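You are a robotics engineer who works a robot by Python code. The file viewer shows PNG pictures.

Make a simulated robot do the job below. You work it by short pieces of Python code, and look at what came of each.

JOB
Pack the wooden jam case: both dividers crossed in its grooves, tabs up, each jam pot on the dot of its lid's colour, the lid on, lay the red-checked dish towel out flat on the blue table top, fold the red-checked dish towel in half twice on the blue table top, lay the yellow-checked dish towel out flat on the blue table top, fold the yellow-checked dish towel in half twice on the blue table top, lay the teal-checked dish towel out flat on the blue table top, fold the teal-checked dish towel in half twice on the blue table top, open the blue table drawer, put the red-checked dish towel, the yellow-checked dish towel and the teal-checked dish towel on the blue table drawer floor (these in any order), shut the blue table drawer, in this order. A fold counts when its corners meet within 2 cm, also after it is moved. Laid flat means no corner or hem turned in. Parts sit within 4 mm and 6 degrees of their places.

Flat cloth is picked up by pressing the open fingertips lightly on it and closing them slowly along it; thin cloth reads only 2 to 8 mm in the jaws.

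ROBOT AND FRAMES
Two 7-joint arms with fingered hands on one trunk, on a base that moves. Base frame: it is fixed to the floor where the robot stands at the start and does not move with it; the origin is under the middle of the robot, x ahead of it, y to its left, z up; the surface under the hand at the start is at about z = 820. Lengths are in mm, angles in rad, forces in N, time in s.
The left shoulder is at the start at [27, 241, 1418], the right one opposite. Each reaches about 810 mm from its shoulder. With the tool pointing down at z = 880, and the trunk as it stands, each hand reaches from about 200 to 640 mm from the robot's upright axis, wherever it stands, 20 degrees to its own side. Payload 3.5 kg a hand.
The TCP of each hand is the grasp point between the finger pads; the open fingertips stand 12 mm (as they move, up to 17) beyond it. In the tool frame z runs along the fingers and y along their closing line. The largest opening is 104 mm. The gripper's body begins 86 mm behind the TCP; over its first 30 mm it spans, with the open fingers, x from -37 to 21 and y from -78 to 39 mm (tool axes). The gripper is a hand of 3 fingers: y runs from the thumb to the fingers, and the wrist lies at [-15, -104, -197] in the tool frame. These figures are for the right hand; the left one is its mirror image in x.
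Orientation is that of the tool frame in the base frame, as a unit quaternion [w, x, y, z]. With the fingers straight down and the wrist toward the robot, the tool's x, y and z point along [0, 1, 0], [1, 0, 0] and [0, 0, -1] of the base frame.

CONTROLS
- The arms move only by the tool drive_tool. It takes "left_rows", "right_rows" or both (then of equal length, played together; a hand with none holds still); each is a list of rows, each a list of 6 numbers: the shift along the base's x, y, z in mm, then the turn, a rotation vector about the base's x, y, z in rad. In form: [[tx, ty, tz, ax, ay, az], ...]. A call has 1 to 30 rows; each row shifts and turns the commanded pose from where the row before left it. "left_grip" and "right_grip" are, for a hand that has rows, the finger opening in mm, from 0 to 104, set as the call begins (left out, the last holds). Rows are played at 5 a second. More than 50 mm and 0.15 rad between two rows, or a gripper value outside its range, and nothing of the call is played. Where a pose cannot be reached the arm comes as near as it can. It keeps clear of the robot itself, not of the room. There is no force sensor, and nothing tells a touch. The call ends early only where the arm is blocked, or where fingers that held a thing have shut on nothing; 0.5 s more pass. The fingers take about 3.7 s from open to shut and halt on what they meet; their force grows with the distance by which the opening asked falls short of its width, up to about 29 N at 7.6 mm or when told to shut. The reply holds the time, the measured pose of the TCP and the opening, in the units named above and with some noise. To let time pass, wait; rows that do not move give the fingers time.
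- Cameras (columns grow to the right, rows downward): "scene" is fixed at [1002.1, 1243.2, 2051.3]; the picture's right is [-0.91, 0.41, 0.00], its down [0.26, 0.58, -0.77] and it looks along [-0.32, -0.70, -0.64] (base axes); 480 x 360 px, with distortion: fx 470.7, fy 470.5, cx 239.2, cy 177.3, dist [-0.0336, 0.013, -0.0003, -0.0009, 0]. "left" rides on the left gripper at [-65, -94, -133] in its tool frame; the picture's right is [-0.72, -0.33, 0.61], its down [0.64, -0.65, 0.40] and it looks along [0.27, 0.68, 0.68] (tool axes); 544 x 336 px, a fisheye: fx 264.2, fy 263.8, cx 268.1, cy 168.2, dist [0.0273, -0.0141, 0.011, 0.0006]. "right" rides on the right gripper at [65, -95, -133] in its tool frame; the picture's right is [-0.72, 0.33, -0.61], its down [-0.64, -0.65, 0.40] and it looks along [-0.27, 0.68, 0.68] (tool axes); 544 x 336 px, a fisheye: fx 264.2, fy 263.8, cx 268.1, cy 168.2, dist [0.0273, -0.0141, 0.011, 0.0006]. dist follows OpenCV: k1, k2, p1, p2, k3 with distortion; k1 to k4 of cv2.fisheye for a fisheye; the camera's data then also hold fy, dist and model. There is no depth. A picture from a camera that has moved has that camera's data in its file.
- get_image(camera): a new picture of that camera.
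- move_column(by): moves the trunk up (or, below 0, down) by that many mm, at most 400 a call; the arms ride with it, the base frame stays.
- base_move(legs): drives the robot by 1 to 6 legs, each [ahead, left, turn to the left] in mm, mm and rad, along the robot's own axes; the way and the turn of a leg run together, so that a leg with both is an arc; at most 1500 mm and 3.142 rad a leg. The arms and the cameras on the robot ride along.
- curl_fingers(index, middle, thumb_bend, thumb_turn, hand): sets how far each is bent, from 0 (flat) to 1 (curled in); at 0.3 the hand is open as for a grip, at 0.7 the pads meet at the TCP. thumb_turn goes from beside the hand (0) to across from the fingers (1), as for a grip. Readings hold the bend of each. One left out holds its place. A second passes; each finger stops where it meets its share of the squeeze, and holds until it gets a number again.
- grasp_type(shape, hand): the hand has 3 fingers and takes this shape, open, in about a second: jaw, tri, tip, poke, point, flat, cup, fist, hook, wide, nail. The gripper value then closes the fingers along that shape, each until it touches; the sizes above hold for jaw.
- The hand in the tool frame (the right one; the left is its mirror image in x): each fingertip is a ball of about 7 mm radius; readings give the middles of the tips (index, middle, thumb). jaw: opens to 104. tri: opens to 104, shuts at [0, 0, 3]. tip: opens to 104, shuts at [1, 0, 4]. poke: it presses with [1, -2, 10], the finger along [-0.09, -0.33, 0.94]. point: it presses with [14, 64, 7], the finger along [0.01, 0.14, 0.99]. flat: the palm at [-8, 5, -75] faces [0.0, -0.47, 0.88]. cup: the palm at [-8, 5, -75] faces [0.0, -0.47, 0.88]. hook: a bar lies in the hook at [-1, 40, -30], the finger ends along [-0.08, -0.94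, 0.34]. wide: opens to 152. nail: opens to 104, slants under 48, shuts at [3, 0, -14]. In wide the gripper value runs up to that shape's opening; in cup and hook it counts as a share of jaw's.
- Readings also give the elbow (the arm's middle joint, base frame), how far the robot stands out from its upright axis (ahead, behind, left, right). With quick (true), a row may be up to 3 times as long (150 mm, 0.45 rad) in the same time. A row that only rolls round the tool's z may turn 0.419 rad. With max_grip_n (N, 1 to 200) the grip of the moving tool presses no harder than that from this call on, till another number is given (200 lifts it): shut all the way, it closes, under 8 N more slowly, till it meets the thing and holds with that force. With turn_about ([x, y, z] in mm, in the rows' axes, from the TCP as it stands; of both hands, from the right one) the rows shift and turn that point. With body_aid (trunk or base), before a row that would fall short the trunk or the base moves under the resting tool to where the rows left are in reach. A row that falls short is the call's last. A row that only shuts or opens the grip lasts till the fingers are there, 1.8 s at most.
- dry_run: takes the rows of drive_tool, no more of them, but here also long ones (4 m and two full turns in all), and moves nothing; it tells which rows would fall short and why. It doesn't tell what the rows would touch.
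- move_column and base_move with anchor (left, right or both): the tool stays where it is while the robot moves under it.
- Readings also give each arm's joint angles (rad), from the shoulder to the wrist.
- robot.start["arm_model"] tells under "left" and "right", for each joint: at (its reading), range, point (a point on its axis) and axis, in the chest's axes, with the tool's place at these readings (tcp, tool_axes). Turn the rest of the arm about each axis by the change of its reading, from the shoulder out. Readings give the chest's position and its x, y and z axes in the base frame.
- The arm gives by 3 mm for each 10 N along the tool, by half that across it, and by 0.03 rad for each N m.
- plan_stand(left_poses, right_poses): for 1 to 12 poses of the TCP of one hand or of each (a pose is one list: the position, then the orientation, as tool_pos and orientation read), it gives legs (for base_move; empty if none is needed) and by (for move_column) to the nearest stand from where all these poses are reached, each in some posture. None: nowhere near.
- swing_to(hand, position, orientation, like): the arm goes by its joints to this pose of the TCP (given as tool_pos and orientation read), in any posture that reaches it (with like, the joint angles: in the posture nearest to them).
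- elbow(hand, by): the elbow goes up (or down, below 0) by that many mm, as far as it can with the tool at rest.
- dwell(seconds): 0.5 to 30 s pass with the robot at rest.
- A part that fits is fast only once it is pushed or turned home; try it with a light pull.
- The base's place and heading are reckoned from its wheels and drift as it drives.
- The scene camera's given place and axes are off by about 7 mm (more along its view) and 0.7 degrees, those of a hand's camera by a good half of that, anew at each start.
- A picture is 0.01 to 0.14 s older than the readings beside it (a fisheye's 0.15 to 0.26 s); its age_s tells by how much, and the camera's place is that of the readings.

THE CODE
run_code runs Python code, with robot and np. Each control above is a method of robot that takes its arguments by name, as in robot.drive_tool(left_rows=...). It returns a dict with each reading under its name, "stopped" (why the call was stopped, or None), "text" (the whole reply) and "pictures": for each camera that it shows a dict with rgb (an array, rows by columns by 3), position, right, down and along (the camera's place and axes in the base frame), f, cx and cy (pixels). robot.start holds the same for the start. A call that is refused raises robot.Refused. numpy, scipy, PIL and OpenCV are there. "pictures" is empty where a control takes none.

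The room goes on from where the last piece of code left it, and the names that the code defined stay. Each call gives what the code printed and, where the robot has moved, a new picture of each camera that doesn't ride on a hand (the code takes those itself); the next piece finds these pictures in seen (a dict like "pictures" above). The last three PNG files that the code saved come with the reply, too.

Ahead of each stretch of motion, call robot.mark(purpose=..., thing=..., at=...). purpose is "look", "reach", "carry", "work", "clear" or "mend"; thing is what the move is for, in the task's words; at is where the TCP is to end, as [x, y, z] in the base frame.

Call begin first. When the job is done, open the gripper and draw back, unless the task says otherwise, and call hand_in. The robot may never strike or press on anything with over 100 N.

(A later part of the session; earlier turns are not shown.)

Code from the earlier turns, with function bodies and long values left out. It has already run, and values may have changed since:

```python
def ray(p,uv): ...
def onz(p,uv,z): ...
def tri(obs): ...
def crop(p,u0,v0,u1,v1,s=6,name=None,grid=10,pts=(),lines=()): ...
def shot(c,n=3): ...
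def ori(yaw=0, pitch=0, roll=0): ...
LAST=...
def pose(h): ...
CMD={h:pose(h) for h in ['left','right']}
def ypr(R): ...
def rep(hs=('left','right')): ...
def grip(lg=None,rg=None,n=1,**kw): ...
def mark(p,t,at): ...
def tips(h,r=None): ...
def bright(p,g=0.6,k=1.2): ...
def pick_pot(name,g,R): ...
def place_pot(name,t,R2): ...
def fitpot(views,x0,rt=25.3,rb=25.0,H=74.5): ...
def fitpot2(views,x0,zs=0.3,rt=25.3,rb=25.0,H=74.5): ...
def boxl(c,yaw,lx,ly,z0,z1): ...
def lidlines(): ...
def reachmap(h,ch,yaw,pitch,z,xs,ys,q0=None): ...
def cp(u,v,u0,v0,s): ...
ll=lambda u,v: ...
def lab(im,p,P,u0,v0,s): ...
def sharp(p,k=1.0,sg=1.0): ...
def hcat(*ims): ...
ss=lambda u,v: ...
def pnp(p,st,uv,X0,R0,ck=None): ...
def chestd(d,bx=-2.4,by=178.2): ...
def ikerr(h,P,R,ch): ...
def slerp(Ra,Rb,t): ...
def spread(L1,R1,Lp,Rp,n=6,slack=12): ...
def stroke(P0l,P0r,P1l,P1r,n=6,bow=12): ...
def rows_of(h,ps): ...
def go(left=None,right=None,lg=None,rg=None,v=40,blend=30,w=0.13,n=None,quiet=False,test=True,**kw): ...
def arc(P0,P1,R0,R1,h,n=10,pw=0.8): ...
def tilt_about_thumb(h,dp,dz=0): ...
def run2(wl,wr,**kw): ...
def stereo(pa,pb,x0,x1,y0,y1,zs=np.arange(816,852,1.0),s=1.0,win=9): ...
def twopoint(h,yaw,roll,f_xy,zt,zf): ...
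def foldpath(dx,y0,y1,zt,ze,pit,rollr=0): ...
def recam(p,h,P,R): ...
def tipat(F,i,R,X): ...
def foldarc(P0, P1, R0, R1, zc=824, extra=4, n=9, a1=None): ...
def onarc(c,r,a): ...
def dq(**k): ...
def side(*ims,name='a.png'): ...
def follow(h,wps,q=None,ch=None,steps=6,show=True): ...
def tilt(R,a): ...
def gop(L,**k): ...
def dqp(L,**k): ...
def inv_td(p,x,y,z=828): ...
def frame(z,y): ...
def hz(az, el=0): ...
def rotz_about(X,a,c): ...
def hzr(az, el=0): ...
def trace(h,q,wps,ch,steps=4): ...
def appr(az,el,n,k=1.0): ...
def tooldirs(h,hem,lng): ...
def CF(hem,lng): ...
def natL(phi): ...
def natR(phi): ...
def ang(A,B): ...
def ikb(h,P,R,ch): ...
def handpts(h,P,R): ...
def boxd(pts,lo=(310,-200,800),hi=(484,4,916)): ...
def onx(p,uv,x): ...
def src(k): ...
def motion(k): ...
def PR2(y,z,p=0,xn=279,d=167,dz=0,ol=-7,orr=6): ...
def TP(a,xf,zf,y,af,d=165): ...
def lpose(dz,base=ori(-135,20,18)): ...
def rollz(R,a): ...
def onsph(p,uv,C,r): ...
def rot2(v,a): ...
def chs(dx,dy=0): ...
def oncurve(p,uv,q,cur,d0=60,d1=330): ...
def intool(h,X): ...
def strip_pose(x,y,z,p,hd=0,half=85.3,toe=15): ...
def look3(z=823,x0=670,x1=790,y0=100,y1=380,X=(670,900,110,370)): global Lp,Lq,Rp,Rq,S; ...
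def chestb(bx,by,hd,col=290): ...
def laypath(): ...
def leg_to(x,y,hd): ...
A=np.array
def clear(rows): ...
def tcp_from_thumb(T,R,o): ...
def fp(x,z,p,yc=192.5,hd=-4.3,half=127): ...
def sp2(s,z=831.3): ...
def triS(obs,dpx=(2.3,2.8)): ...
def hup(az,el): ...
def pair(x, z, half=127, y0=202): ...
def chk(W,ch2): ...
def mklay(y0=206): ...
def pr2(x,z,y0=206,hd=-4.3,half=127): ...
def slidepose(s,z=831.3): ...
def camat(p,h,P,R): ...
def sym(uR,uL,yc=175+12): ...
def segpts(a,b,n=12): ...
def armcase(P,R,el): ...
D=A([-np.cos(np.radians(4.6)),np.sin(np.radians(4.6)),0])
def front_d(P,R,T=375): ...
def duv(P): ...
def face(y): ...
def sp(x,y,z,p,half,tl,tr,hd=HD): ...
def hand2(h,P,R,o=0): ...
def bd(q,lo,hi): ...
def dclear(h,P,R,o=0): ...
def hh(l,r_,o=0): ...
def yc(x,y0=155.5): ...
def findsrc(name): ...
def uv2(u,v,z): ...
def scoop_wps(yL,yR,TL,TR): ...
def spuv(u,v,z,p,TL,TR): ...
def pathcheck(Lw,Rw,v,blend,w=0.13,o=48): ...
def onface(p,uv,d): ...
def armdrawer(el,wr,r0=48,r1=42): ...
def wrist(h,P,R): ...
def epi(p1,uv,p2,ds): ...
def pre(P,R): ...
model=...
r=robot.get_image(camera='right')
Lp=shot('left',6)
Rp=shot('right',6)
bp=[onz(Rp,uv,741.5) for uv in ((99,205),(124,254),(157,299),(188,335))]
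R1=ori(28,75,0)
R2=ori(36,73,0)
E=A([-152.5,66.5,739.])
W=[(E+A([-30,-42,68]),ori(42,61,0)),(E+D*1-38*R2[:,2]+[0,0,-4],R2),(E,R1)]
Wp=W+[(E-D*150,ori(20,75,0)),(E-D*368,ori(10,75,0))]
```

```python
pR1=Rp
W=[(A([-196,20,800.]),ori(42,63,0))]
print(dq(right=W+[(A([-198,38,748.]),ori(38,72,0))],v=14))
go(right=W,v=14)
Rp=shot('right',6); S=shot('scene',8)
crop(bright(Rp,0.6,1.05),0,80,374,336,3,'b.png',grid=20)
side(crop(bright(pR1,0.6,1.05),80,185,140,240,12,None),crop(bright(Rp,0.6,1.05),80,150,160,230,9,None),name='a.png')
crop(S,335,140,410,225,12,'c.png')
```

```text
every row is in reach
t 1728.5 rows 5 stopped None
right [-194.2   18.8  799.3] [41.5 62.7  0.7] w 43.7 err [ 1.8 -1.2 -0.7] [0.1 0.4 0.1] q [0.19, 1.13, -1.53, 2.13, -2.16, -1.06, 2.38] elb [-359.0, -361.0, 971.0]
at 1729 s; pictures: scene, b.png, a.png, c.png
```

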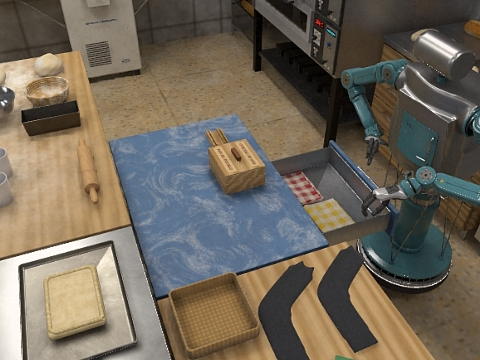

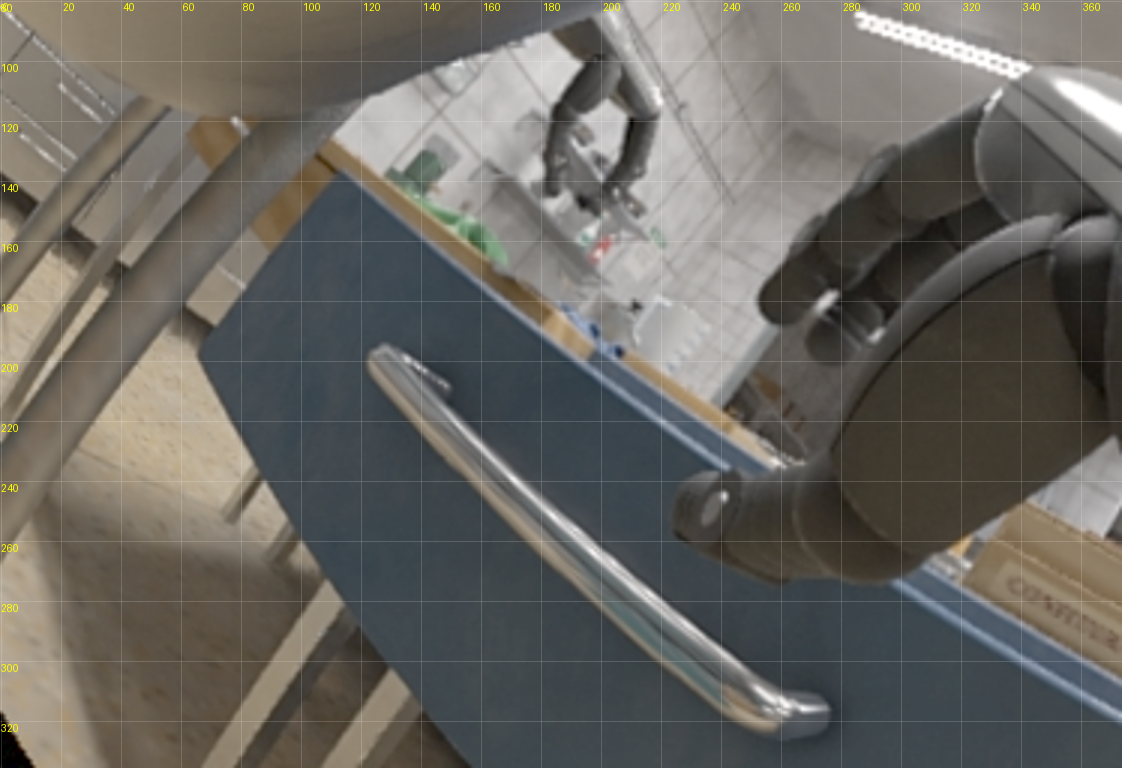

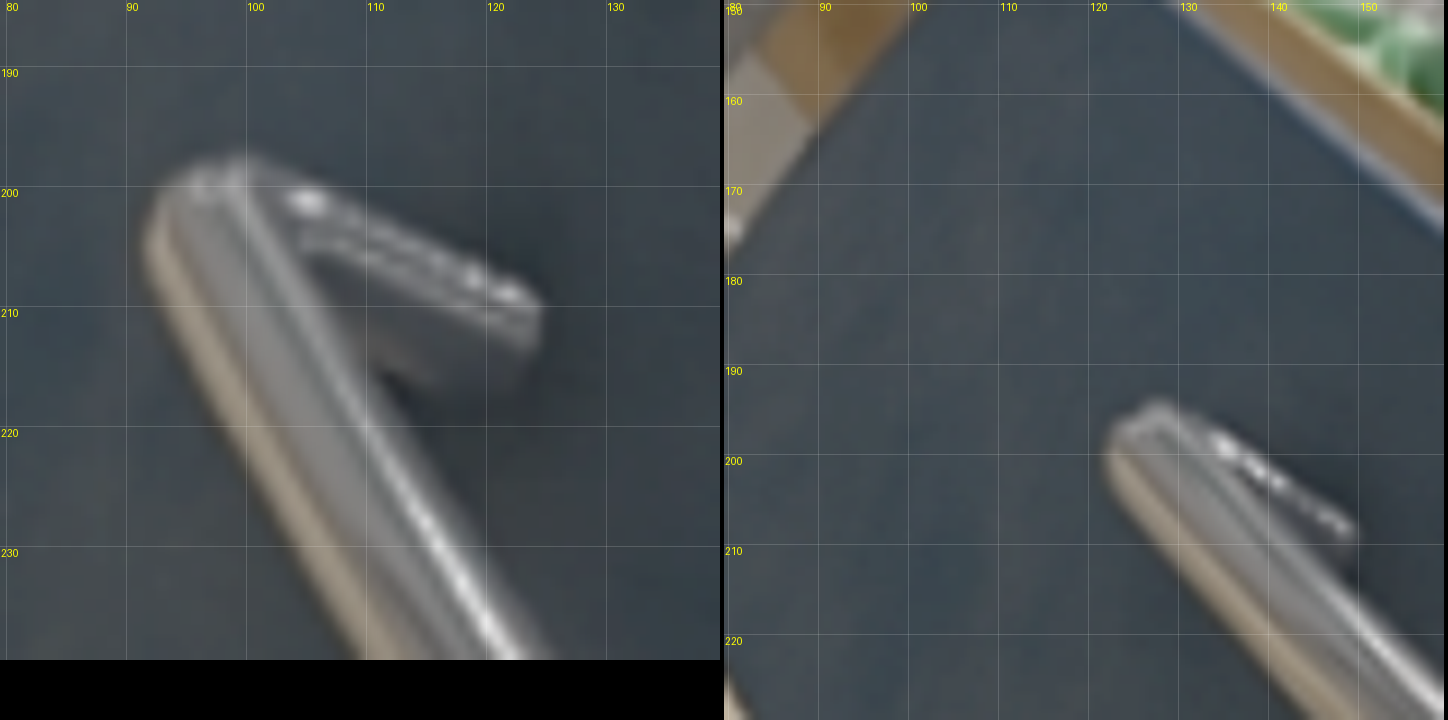

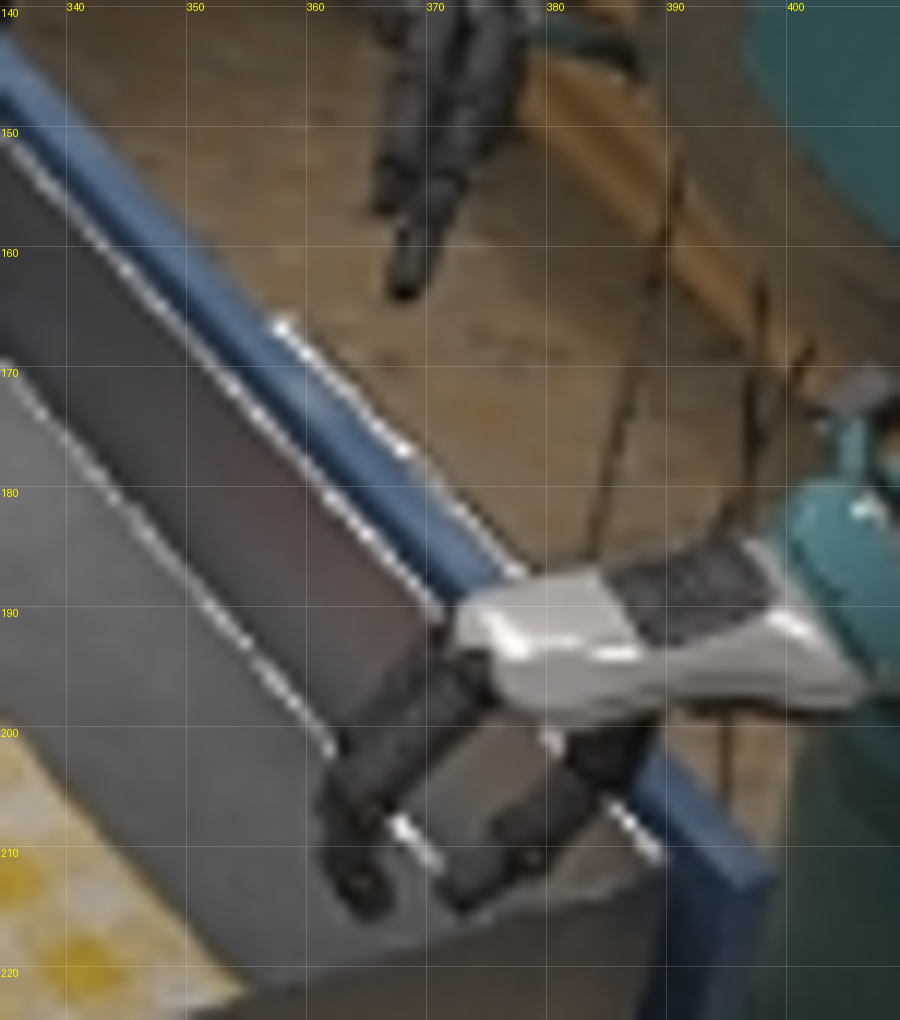

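```python
X,e=tri([(pR1,(98,204)),(Rp,(127,199.5))]); print('left end',X.round(1),np.round(e,1).ravel(),duv(X).round(1))
def plane(p,a,b):
    n=np.cross(ray(p,a),ray(p,b)); n/=np.linalg.norm(n); return n,n@A(p['position'])
P1=plane(pR1,(99,206),(188,335)); P2=plane(Rp,(128,201),(250,315))
for y in (140,66,0):
    M=A([[P1[0][0],P1[0][2]],[P2[0][0],P2[0][2]]]); b=A([P1[1]-P1[0][1]*y,P2[1]-P2[0][1]*y]); xz=np.linalg.solve(M,b); print(y,xz.round(1),duv(A([xz[0],y,xz[1]])).round(1))
print([duv(onz(Rp,uv,741.5)).round(1)[0] for uv in ((128,201),(160,237),(200,276),(250,315))])
print([duv(onz(Rp,uv,738)).round(1)[0] for uv in ((128,201),(160,237),(200,276),(250,315))])
print('scene',[duv(onz(S,uv,746)-A([4,11,0])).round(1)[0] for uv in ((358,166.5),(368,177),(377,187))])
print(A(pR1['position']).round(),A(Rp['position']).round())
```

```text
left end [-151.9  159.5  739.1] [-0.3 -0.5  0.3  0.5] [[ -55.1 -140.3  739.1]]
140 [-153.9  738.9] [[ -55.6 -159.9  738.9]]
66 [-162.4  738.9] [[ -58.2 -234.3  738.9]]
0 [-170.   738.9] [[ -60.6 -300.7  738.9]]
[array([ -68.5, -157.6,  741.5]), array([ -76.9, -224.4,  741.5]), array([ -80.5, -275.9,  741.5]), array([ -74.1, -318.6,  741.5])]
[array([ -50.2, -136.5,  738. ]), array([ -59.4, -210.2,  738. ]), array([ -63.3, -267. ,  738. ]), array([ -56.3, -314.1,  738. ])]
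scene [array([ -49.5, -315. ,  746. ]), array([ -52.4, -236.5,  746. ]), array([ -52.9, -166.2,  746. ])]
[-330.  -47.  823.] [-359.  -46.  775.]
at 1729 s; pictures: none, as the robot has not moved
```

```python
E=A([-155.,65,738.]); R1=ori(28,75,0); R2=ori(36,73,0)
W=[(A([-200,30,768.]),ori(39,69,0)),(E-44*R2[:,2]+[0,0,-8],R2),(E-15*R1[:,2]+[0,0,-3],ori(30,75,0)),(E,R1)]
def barclear(P,R_,o=44):
    X,r_=hand2('right',P,R_,o); q=duv(X)
    return int((np.hypot(q[:,0]+58,q[:,2]-739)-r_-6).min()), int((bd(q,(-21,-490,653),(0,28,783))-r_).min())
for a,b in zip([CMD['right']]+W[:-1],W): print([barclear(a[0]*(1-s)+b[0]*s,slerp(a[1],b[1],s)) for s in np.linspace(0,1,5)])
print(dq(right=W,v=12))
```

```text
[(36, 55), (32, 52), (29, 49), (27, 48), (27, 48)]
[(27, 48), (25, 45), (24, 42), (24, 40), (18, 38)]
[(18, 38), (16, 33), (15, 28), (15, 24), (13, 19)]
[(13, 19), (13, 16), (14, 13), (15, 10), (16, 7)]
every row is in reach
at 1729 s; pictures: scene
```

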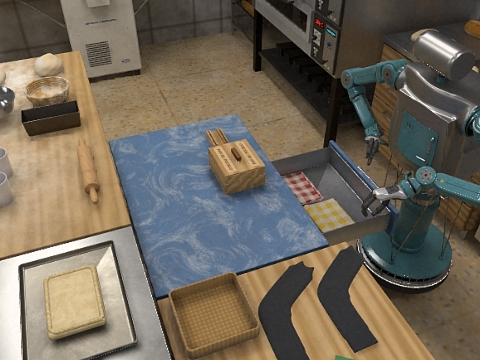

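```python
go(right=W,v=12,blend=8)
grip(rg=0,n=1); 
rep(['right']); print(tips('right').round(1))
Rp=shot('right',3); crop(bright(Rp,0.6,1.05),100,100,374,336,4,'b.png',grid=20)
```

```text
t 1731.1 rows 11 stopped None
right [-153.2   63.7  737.1] [26.8 75.1  1.4] w 43.7 err [ 1.8 -1.3 -0.9] [0.4 0.1 0.2] q [0.16, 0.66, -1.45, 1.62, -2.2, -1.35, 2.39] elb [-364.0, -262.0, 870.0]
t 1733.4 stopped None [('right', 0.0, [-153.2, 63.5, 736.7])]
right [-153.2   63.5  736.7] [26.8 75.   1.6] w 0.0 err [ 1.8 -1.5 -1.3] [0.4 0.2 0.3] q [0.16, 0.66, -1.45, 1.62, -2.2, -1.35, 2.39] elb [-364.0, -262.0, 870.0]
[[-150.7   71.4  745.1]
 [-144.7   56.5  738.2]
 [-152.    64.4  729.7]]
at 1733 s; pictures: scene, b.png
```

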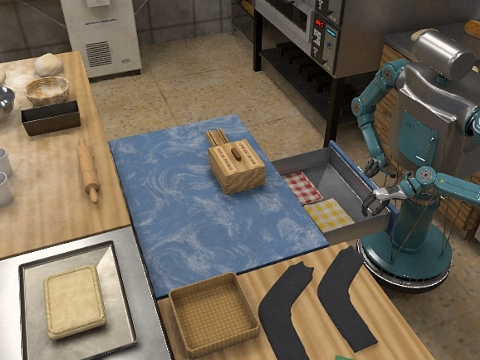

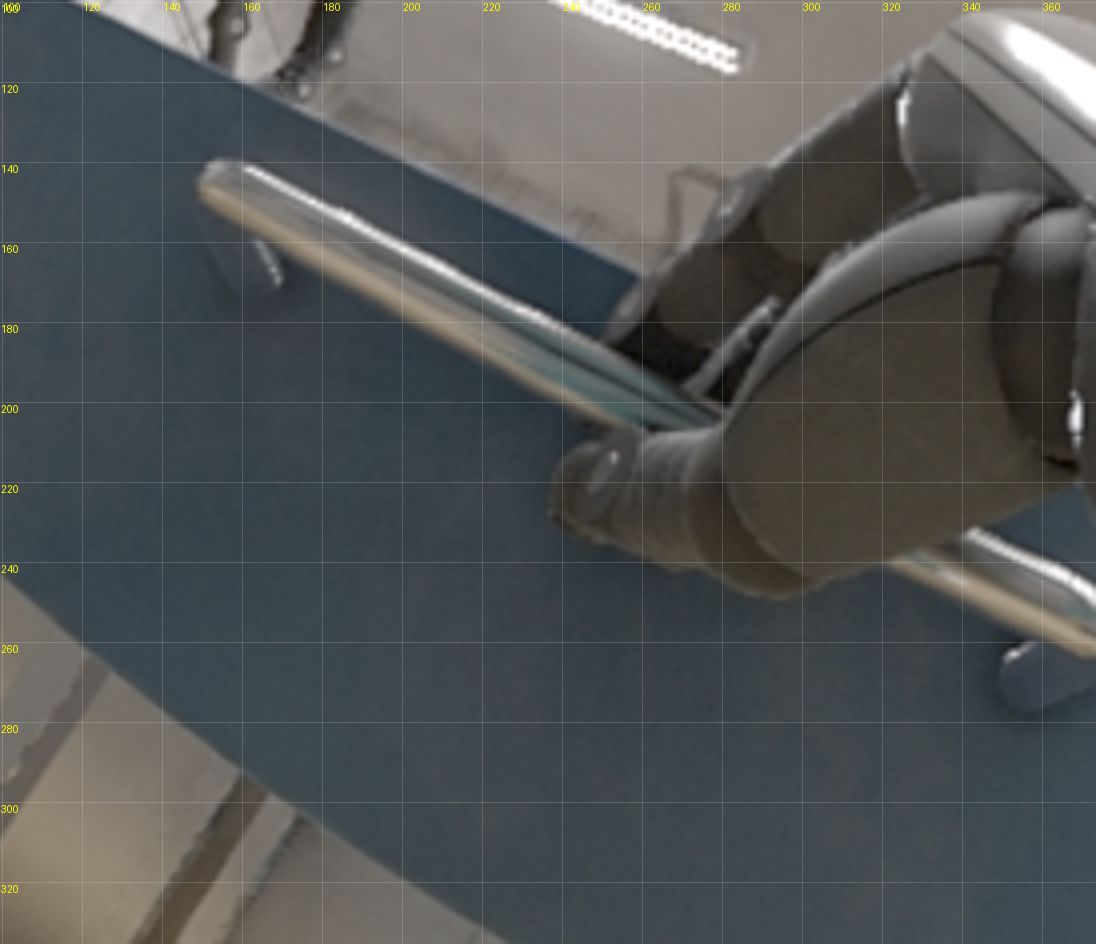

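```python
mark('work','blue table drawer',E-D*368)
R3=ori(24,75,0)
print(dq(right=[(E-D*200,R1),(E-D*378,R3)],v=30))
go(right=[(E-D*25,R1)],v=6)
e=pose('right')[0]-CMD['right'][0]; print(e.round(1),tips('right').round(1))
if abs(e[0])<9:
    go(right=[(E-D*200,R1),(E-D*320,R3)],v=15); print(tips('right').round(1))
Lp=shot('left',4);Rp=shot('right',3);S=shot('scene',6)
crop(bright(Lp,0.6,1.05),220,0,544,336,3,'a.png',grid=20); crop(bright(Rp,0.6,1.05),0,0,374,336,3,'b.png',grid=20)
crop(S,250,130,390,260,8,'c.png')
```

```text
right hand would fall short: row 14, 15 (row 14: joint 7 at its end (1 is at the shoulder); short by 23.0 mm and 0.0 rad; the last pose is in reach with the trunk moved by -50.0 mm; with body_aid the 
t 1735.1 rows 6 stopped None
right [-133.2   62.2  735.8] [26.7 75.2  1.7] w 0.0 err [-3.1 -0.8 -2.2] [0.5 0.1 0.3] q [0.2, 0.65, -1.44, 1.6, -2.18, -1.33, 2.42] elb [-354.0, -261.0, 869.0]
[-3.1 -0.8 -2.2] [[-132.6   69.4  740.2]
 [-129.    53.3  732.6]
 [-132.7   61.7  733.3]]
t 1739.8 rows 22 stopped None
right [161.4  39.1 735.7] [24.6 75.3 -0.3] w 0.0 err [-2.6 -0.2 -2.3] [ 0.1 -0.3  0.3] q [0.74, 0.34, -1.33, 0.86, -2.04, -1.11, 2.93] elb [-201.0, -173.0, 878.0]
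[[162.1  45.9 739.7]
 [163.9  28.6 731.3]
 [161.4  38.8 734.1]]
at 1740 s; pictures: scene, a.png, b.png, c.png
```

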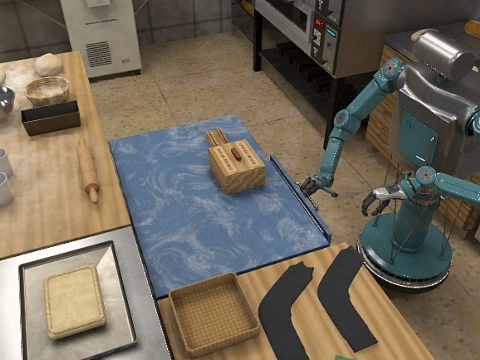

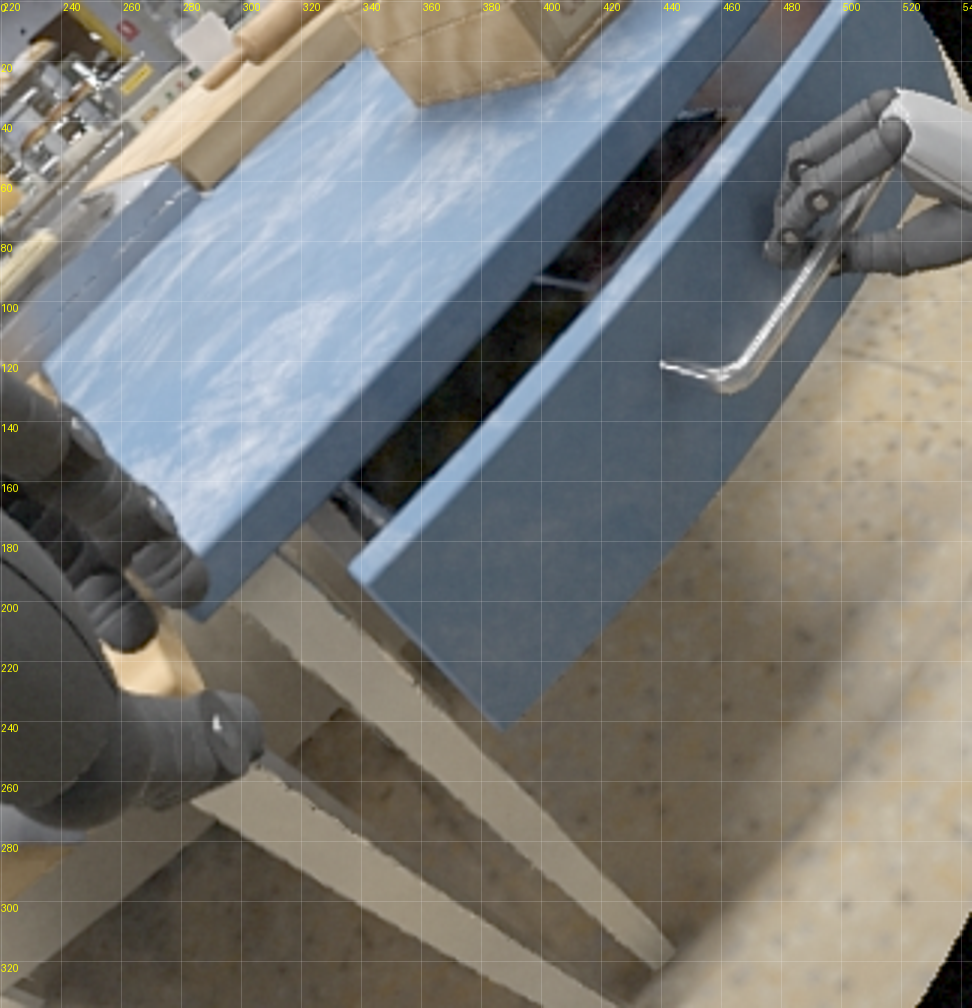

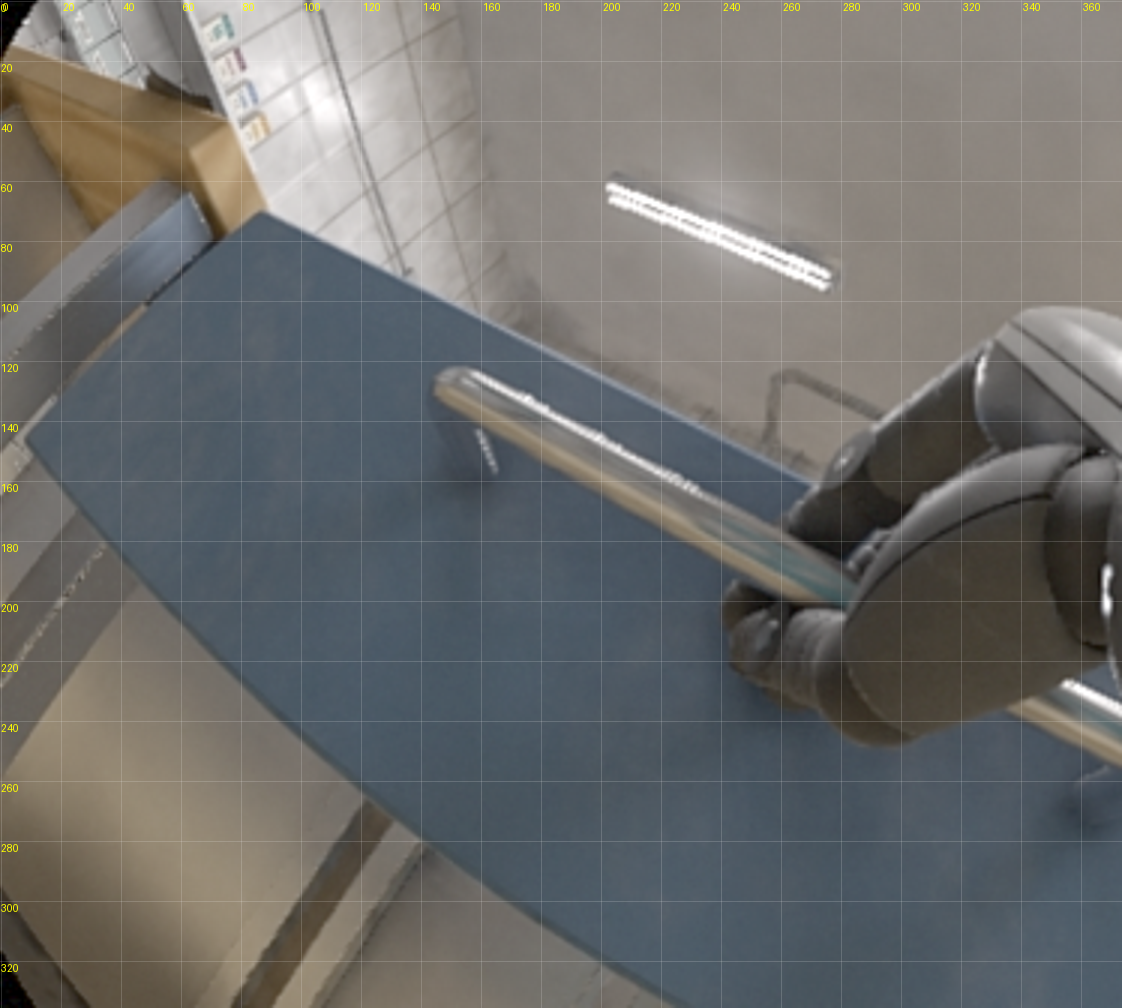

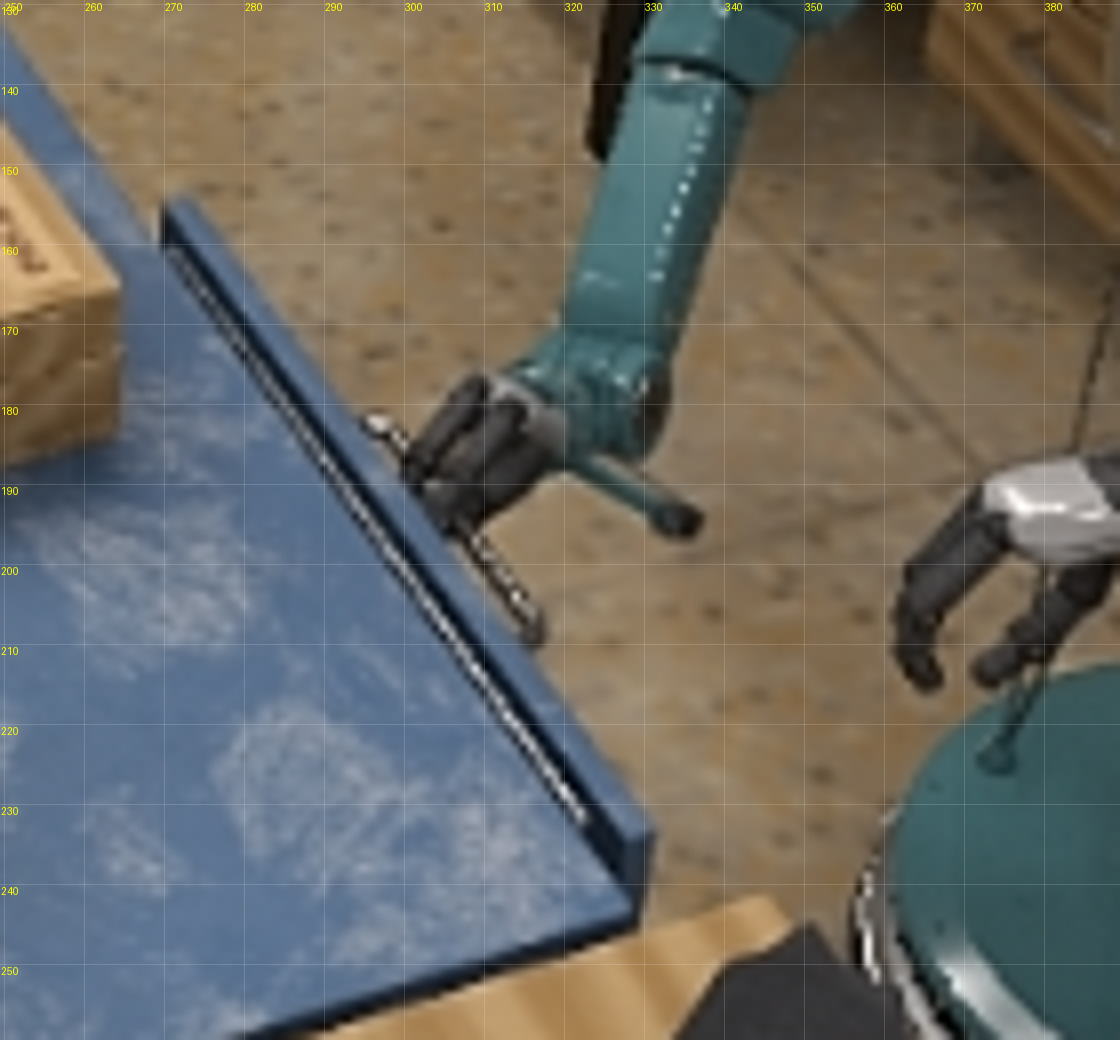

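```python
print('panel outer top',[duv(onz(Lp,uv,783)).round(1)[0] for uv in ((341,195),(420,100),(480,24))])
print('panel inner top',[duv(onz(Lp,uv,783)).round(1)[0] for uv in ((335,190),(412,100),(474,24))])
print('table edge',[duv(onz(Lp,uv,817.8)).round(1)[0] for uv in ((287,185),(380,86),(450,8))])
R4=ori(13,75,0)
for T in (372,380,386): print(T,dq(right=[(E-D*355,ori(15,75,0)),(E-D*T,R4)],v=8))
```

```text
panel outer top [array([279.9,  28.4, 783. ]), array([ 291.8, -135.4,  783. ]), array([ 293. , -323.3,  783. ])]
panel inner top [array([295.8,  28.9, 783. ]), array([ 305.7, -132.8,  783. ]), array([ 305.9, -324.8,  783. ])]
table edge [array([330.7,  67.9, 817.8]), array([ 335.2, -118.1,  817.8]), array([ 337.7, -324.3,  817.8])]
372 every row is in reach
380 every row is in reach
386 right hand would fall short: row 10 (row 10: joint 7 at its end (1 is at the shoulder); short by 4.0 mm and 0.0 rad; the last pose is in reach with the trunk moved by -50.0 mm; with body_aid the robot
at 1740 s; pictures: scene
```

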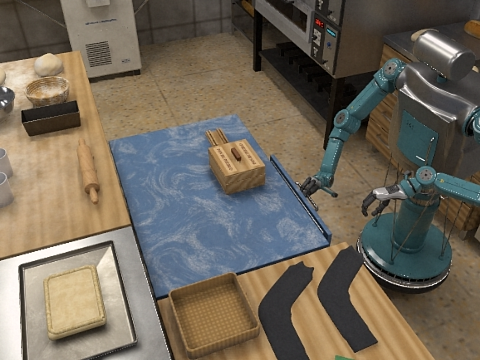

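```python
R4=ori(11,69,0)
print(dq(right=[(E-D*362,R4),(E-D*395,R4)],v=8))
go(right=[(E-D*366,R4)],v=7,w=0.05)
hist=[]
for T in (373,378,382,386,390):
    go(right=[(E-D*T,R4)],v=3,quiet=True)
    e=pose('right')[0]-CMD['right'][0]; hist.append(e[0]); print(T,pose('right')[0].round(1),e.round(1),tips('right').round(1)[:,0])
    if e[0]<-5.0: break
Lp=shot('left',4);S=shot('scene',6)
crop(bright(Lp,0.6,1.05),220,0,544,336,3,'a.png',grid=20)
crop(S,250,130,390,260,8,'c.png')
```

```text
every row is in reach
t 1741.8 rows 8 stopped None
right [206.5  35.2 733.6] [11.5 69.1  0.4] w 0.0 err [-3.3 -0.4 -4.4] [ 0.2 -0.1  0.8] q [0.75, 0.24, -1.19, 0.84, -1.87, -0.96, 2.68] elb [-194.0, -146.0, 876.0]
373 [213.4  34.6 733.5] [-3.4 -0.5 -4.5] [215.2 213.2 213.7]
378 [218.8  34.1 733.5] [-3.  -0.6 -4.5] [220.6 218.6 219.1]
382 [222.3  33.8 733.5] [-3.5 -0.6 -4.5] [224.1 222.1 222.6]
386 [223.4  33.8 733.7] [-6.4 -0.2 -4.3] [225.2 223.2 223.7]
at 1746 s; pictures: scene, a.png, c.png
```

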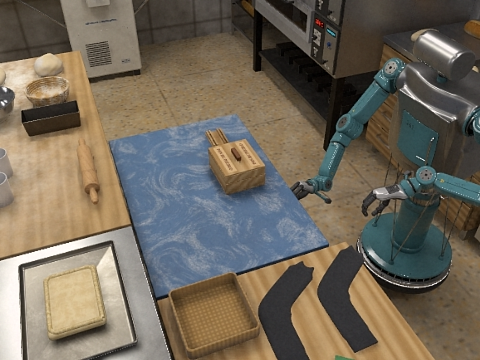

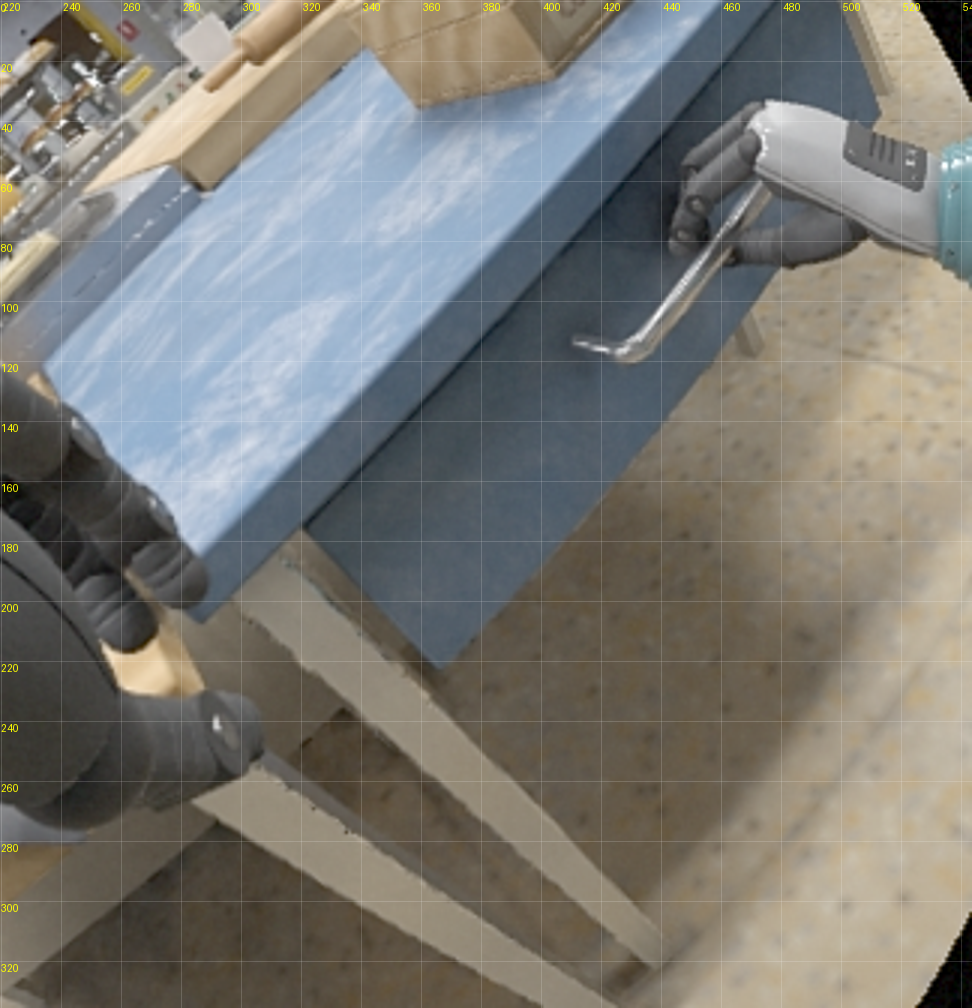

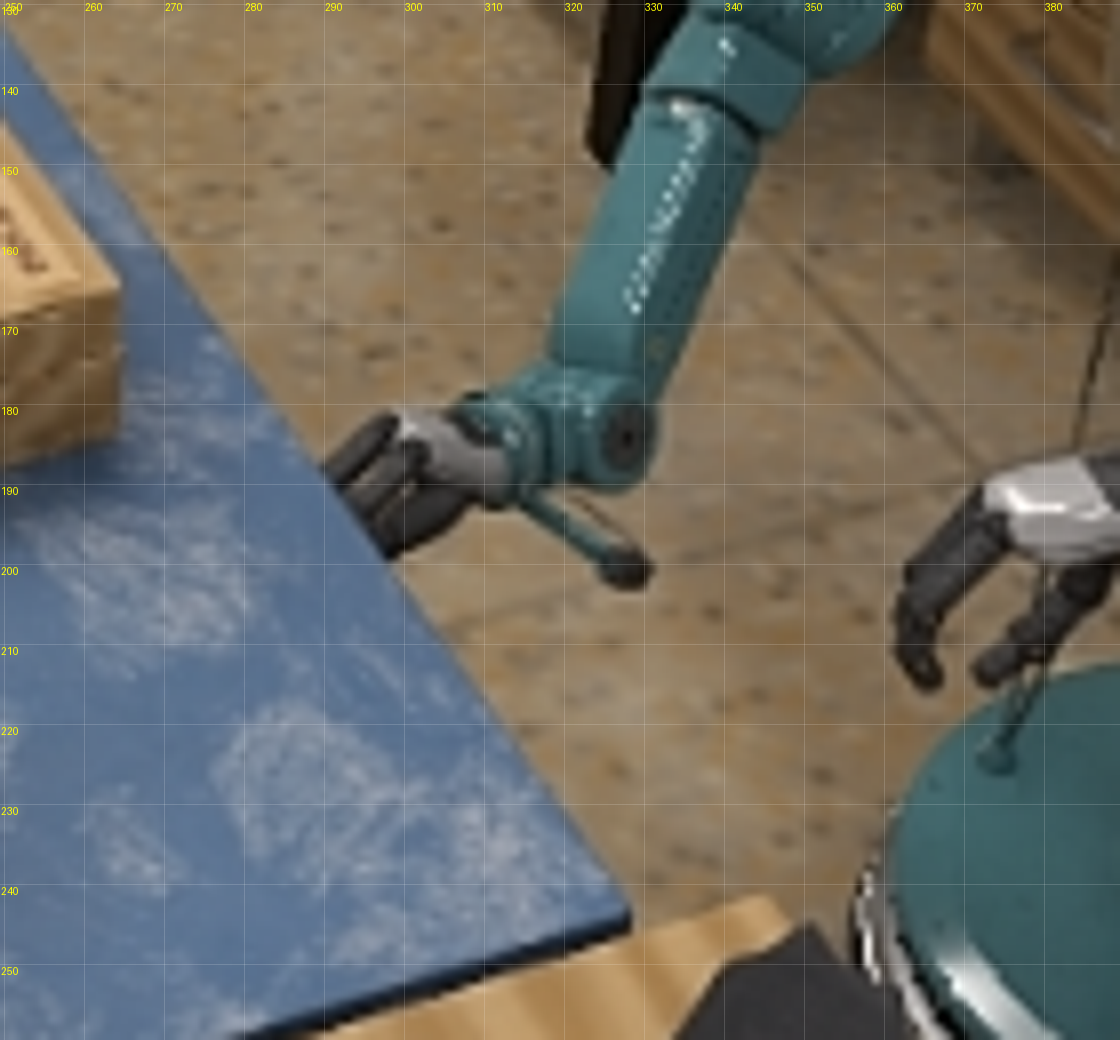

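```python
Rp=shot('right',4)
side(crop(bright(Lp,0.6,1.05),395,90,455,135,12,None),crop(bright(Rp,0.6,1.05),90,80,190,170,7,None),name='a.png')
print('bar left end',onz(Lp,(429,117),739).round(1),onz(Lp,(429,117),741.5).round(1),'post foot',onz(Lp,(411,114),739).round(1))
print('panel top-left',duv(onz(Lp,(321,175),783)).round(1),'bottom-left',duv(onz(Lp,(367,223),653)).round(1))
crop(bright(Rp,0.6,1.05),0,0,374,336,3,'b.png',grid=20)
```

```text
bar left end [209.1 126.2 739. ] [206.3 128.3 741.5] post foot [247.2 126.1 739. ]
panel top-left [[344.7  26.8 783. ]] bottom-left [[342.8  27.2 653. ]]
at 1746 s; pictures: a.png, b.png
```

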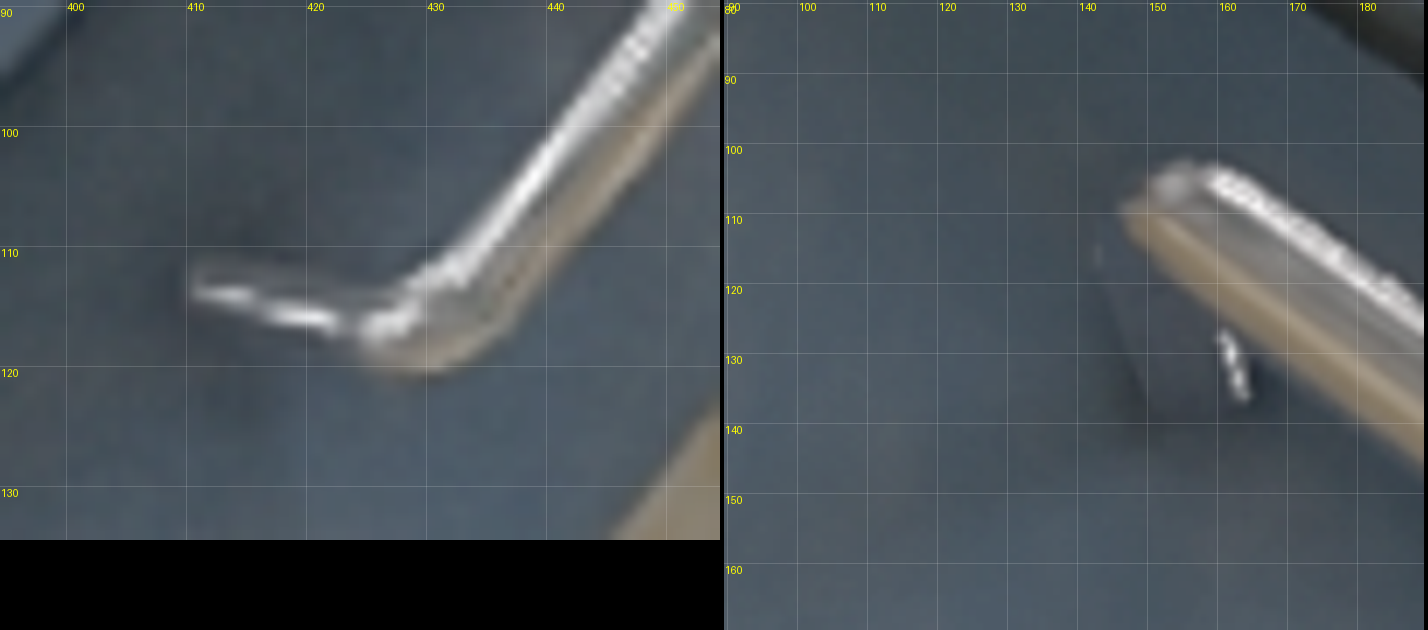

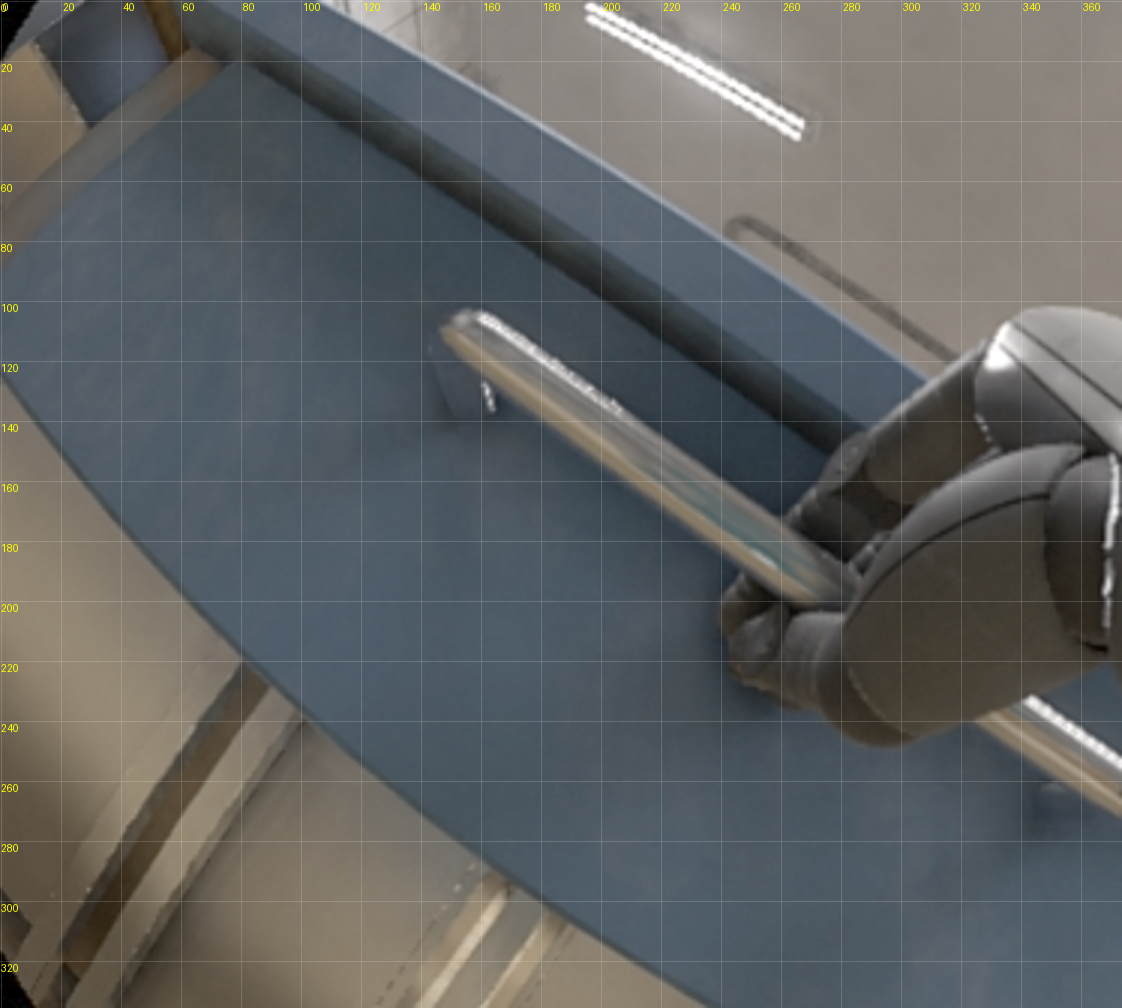

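```python
mark('clear','blue table drawer',[40,-60,820])
P=A([222.5,34.2,736.])
go(right=[(P,R4)],rg=28,n=6)
print(tips('right').round(1),LAST['right_gripper_width'])
zt=R4[:,2]
def barclear2(P,R_,o):
    X,r_=hand2('right',P,R_,o); q=duv(X)
    return int((np.hypot(q[:,0]-303.5,q[:,2]-739.5)-r_-6).min()), int((bd(q,(331,-800,792),(900,90,818))-r_).min())
W=[(P+A([-14,-2,2.]),R4),(P+A([-55,-8,5.]),R4)]
for a,b in zip([(P,R4)]+W[:-1],W): print([barclear2(a[0]*(1-s)+b[0]*s,R4,32) for s in np.linspace(0,1,5)])
Rp=shot('right',2); crop(bright(Rp,0.6,1.05),150,100,374,300,4,'b.png',grid=20)
```

```text
t 1748.2 rows 6 stopped None
right [212.2  36.  729.5] [11.4 68.9 -0.2] w 29.2 err [-10.3   1.8  -6.5] [-0.1  0.1  0.3] q [0.77, 0.2, -1.2, 0.76, -1.87, -0.98, 2.71] elb [-188.0, -134.0, 878.0]
[[225.1  45.5 753.7]
 [225.4  27.  748.3]
 [207.3  35.2 708.3]] 29.2
[(14, 10), (14, 10), (14, 12), (13, 13), (12, 15)]
[(12, 15), (8, 23), (7, 32), (8, 38), (13, 45)]
at 1748 s; pictures: scene, b.png
```

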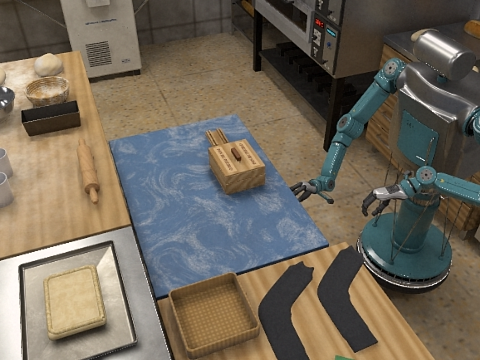

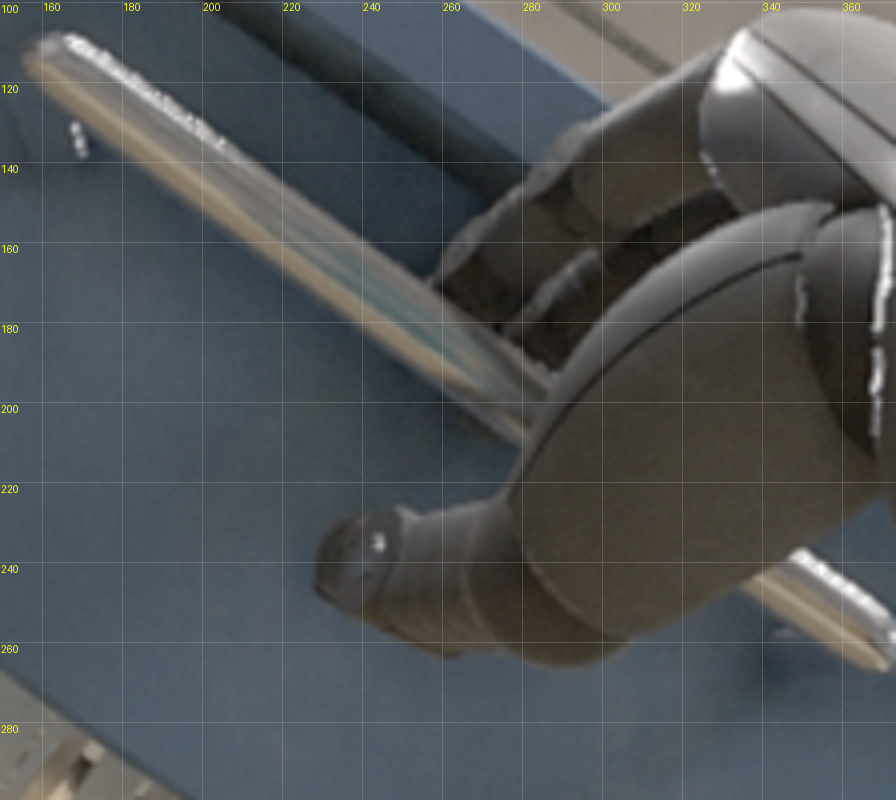

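```python
go(right=[(A([205,34.5,740.]),R4)],v=8,quiet=True)
print(pose('right')[0].round(1),tips('right').round(1))
W=[(A([190,32,742.]),R4),(A([160,27,746.]),R4)]
go(right=W,rg=44,v=8,blend=5,quiet=True)
print(pose('right')[0].round(1),tips('right').round(1))
Rw=[(A([110,0,770.]),ori(11,60,0)),(A([20,-80,830.]),ori(8,42,0))]
Lw=[(A([60,350,895.]),ori(-13,24,0)),(A([20,345,895.]),ori(-10,28,0))]
print(dq(left=Lw,right=Rw,v=20))
```

```text
[204.   34.9 738.3] [[213.3  43.  756.7]
 [224.5  27.7 766.7]
 [199.2  34.2 717. ]]
[161.7  26.1 744.9] [[174.2  34.6 770.9]
 [177.8  17.7 770.3]
 [153.9  25.1 716.1]]
left hand would fall short: row 11 (row 11: joint 4 at its end (1 is at the shoulder); short by 5.0 mm and 0.0 rad; the last pose is in reach with the trunk moved by 50.0 mm; with body_aid the robot l
at 1752 s; pictures: scene
```

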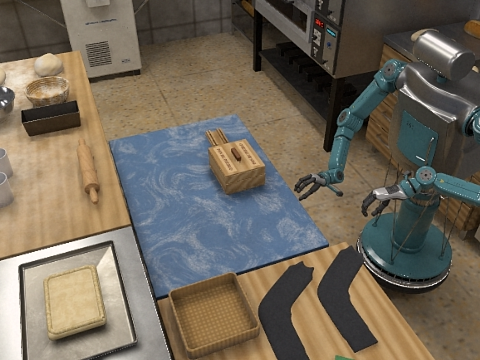

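```python
Lp2=shot('left',6); Rp=shot('right',4)
side(crop(bright(Lp,0.6,1.05),300,90,460,235,5,None),crop(bright(Lp2,0.6,1.05),300,90,460,235,5,None),name='a.png')
import cv2
def off(a,b,box):
    u0,v0,u1,v1=box; g=lambda p: cv2.cvtColor(p['rgb'].astype(np.uint8),cv2.COLOR_RGB2GRAY).astype(np.float32)[v0:v1,u0:u1]
    return np.round(cv2.phaseCorrelate(g(a),g(b),cv2.createHanningWindow((u1-u0,v1-v0),cv2.CV_32F))[0],2)
print('handle shift px',off(Lp,Lp2,(400,98,440,130)),'panel corner',off(Lp,Lp2,(350,205,386,237)),'table (reference)',off(Lp,Lp2,(340,15,420,50)))
```

```text
handle shift px [ 0.3  -0.34] panel corner [-0.21 -0.1 ] table (reference) [ 0.2  -0.32]
at 1752 s; pictures: a.png
```

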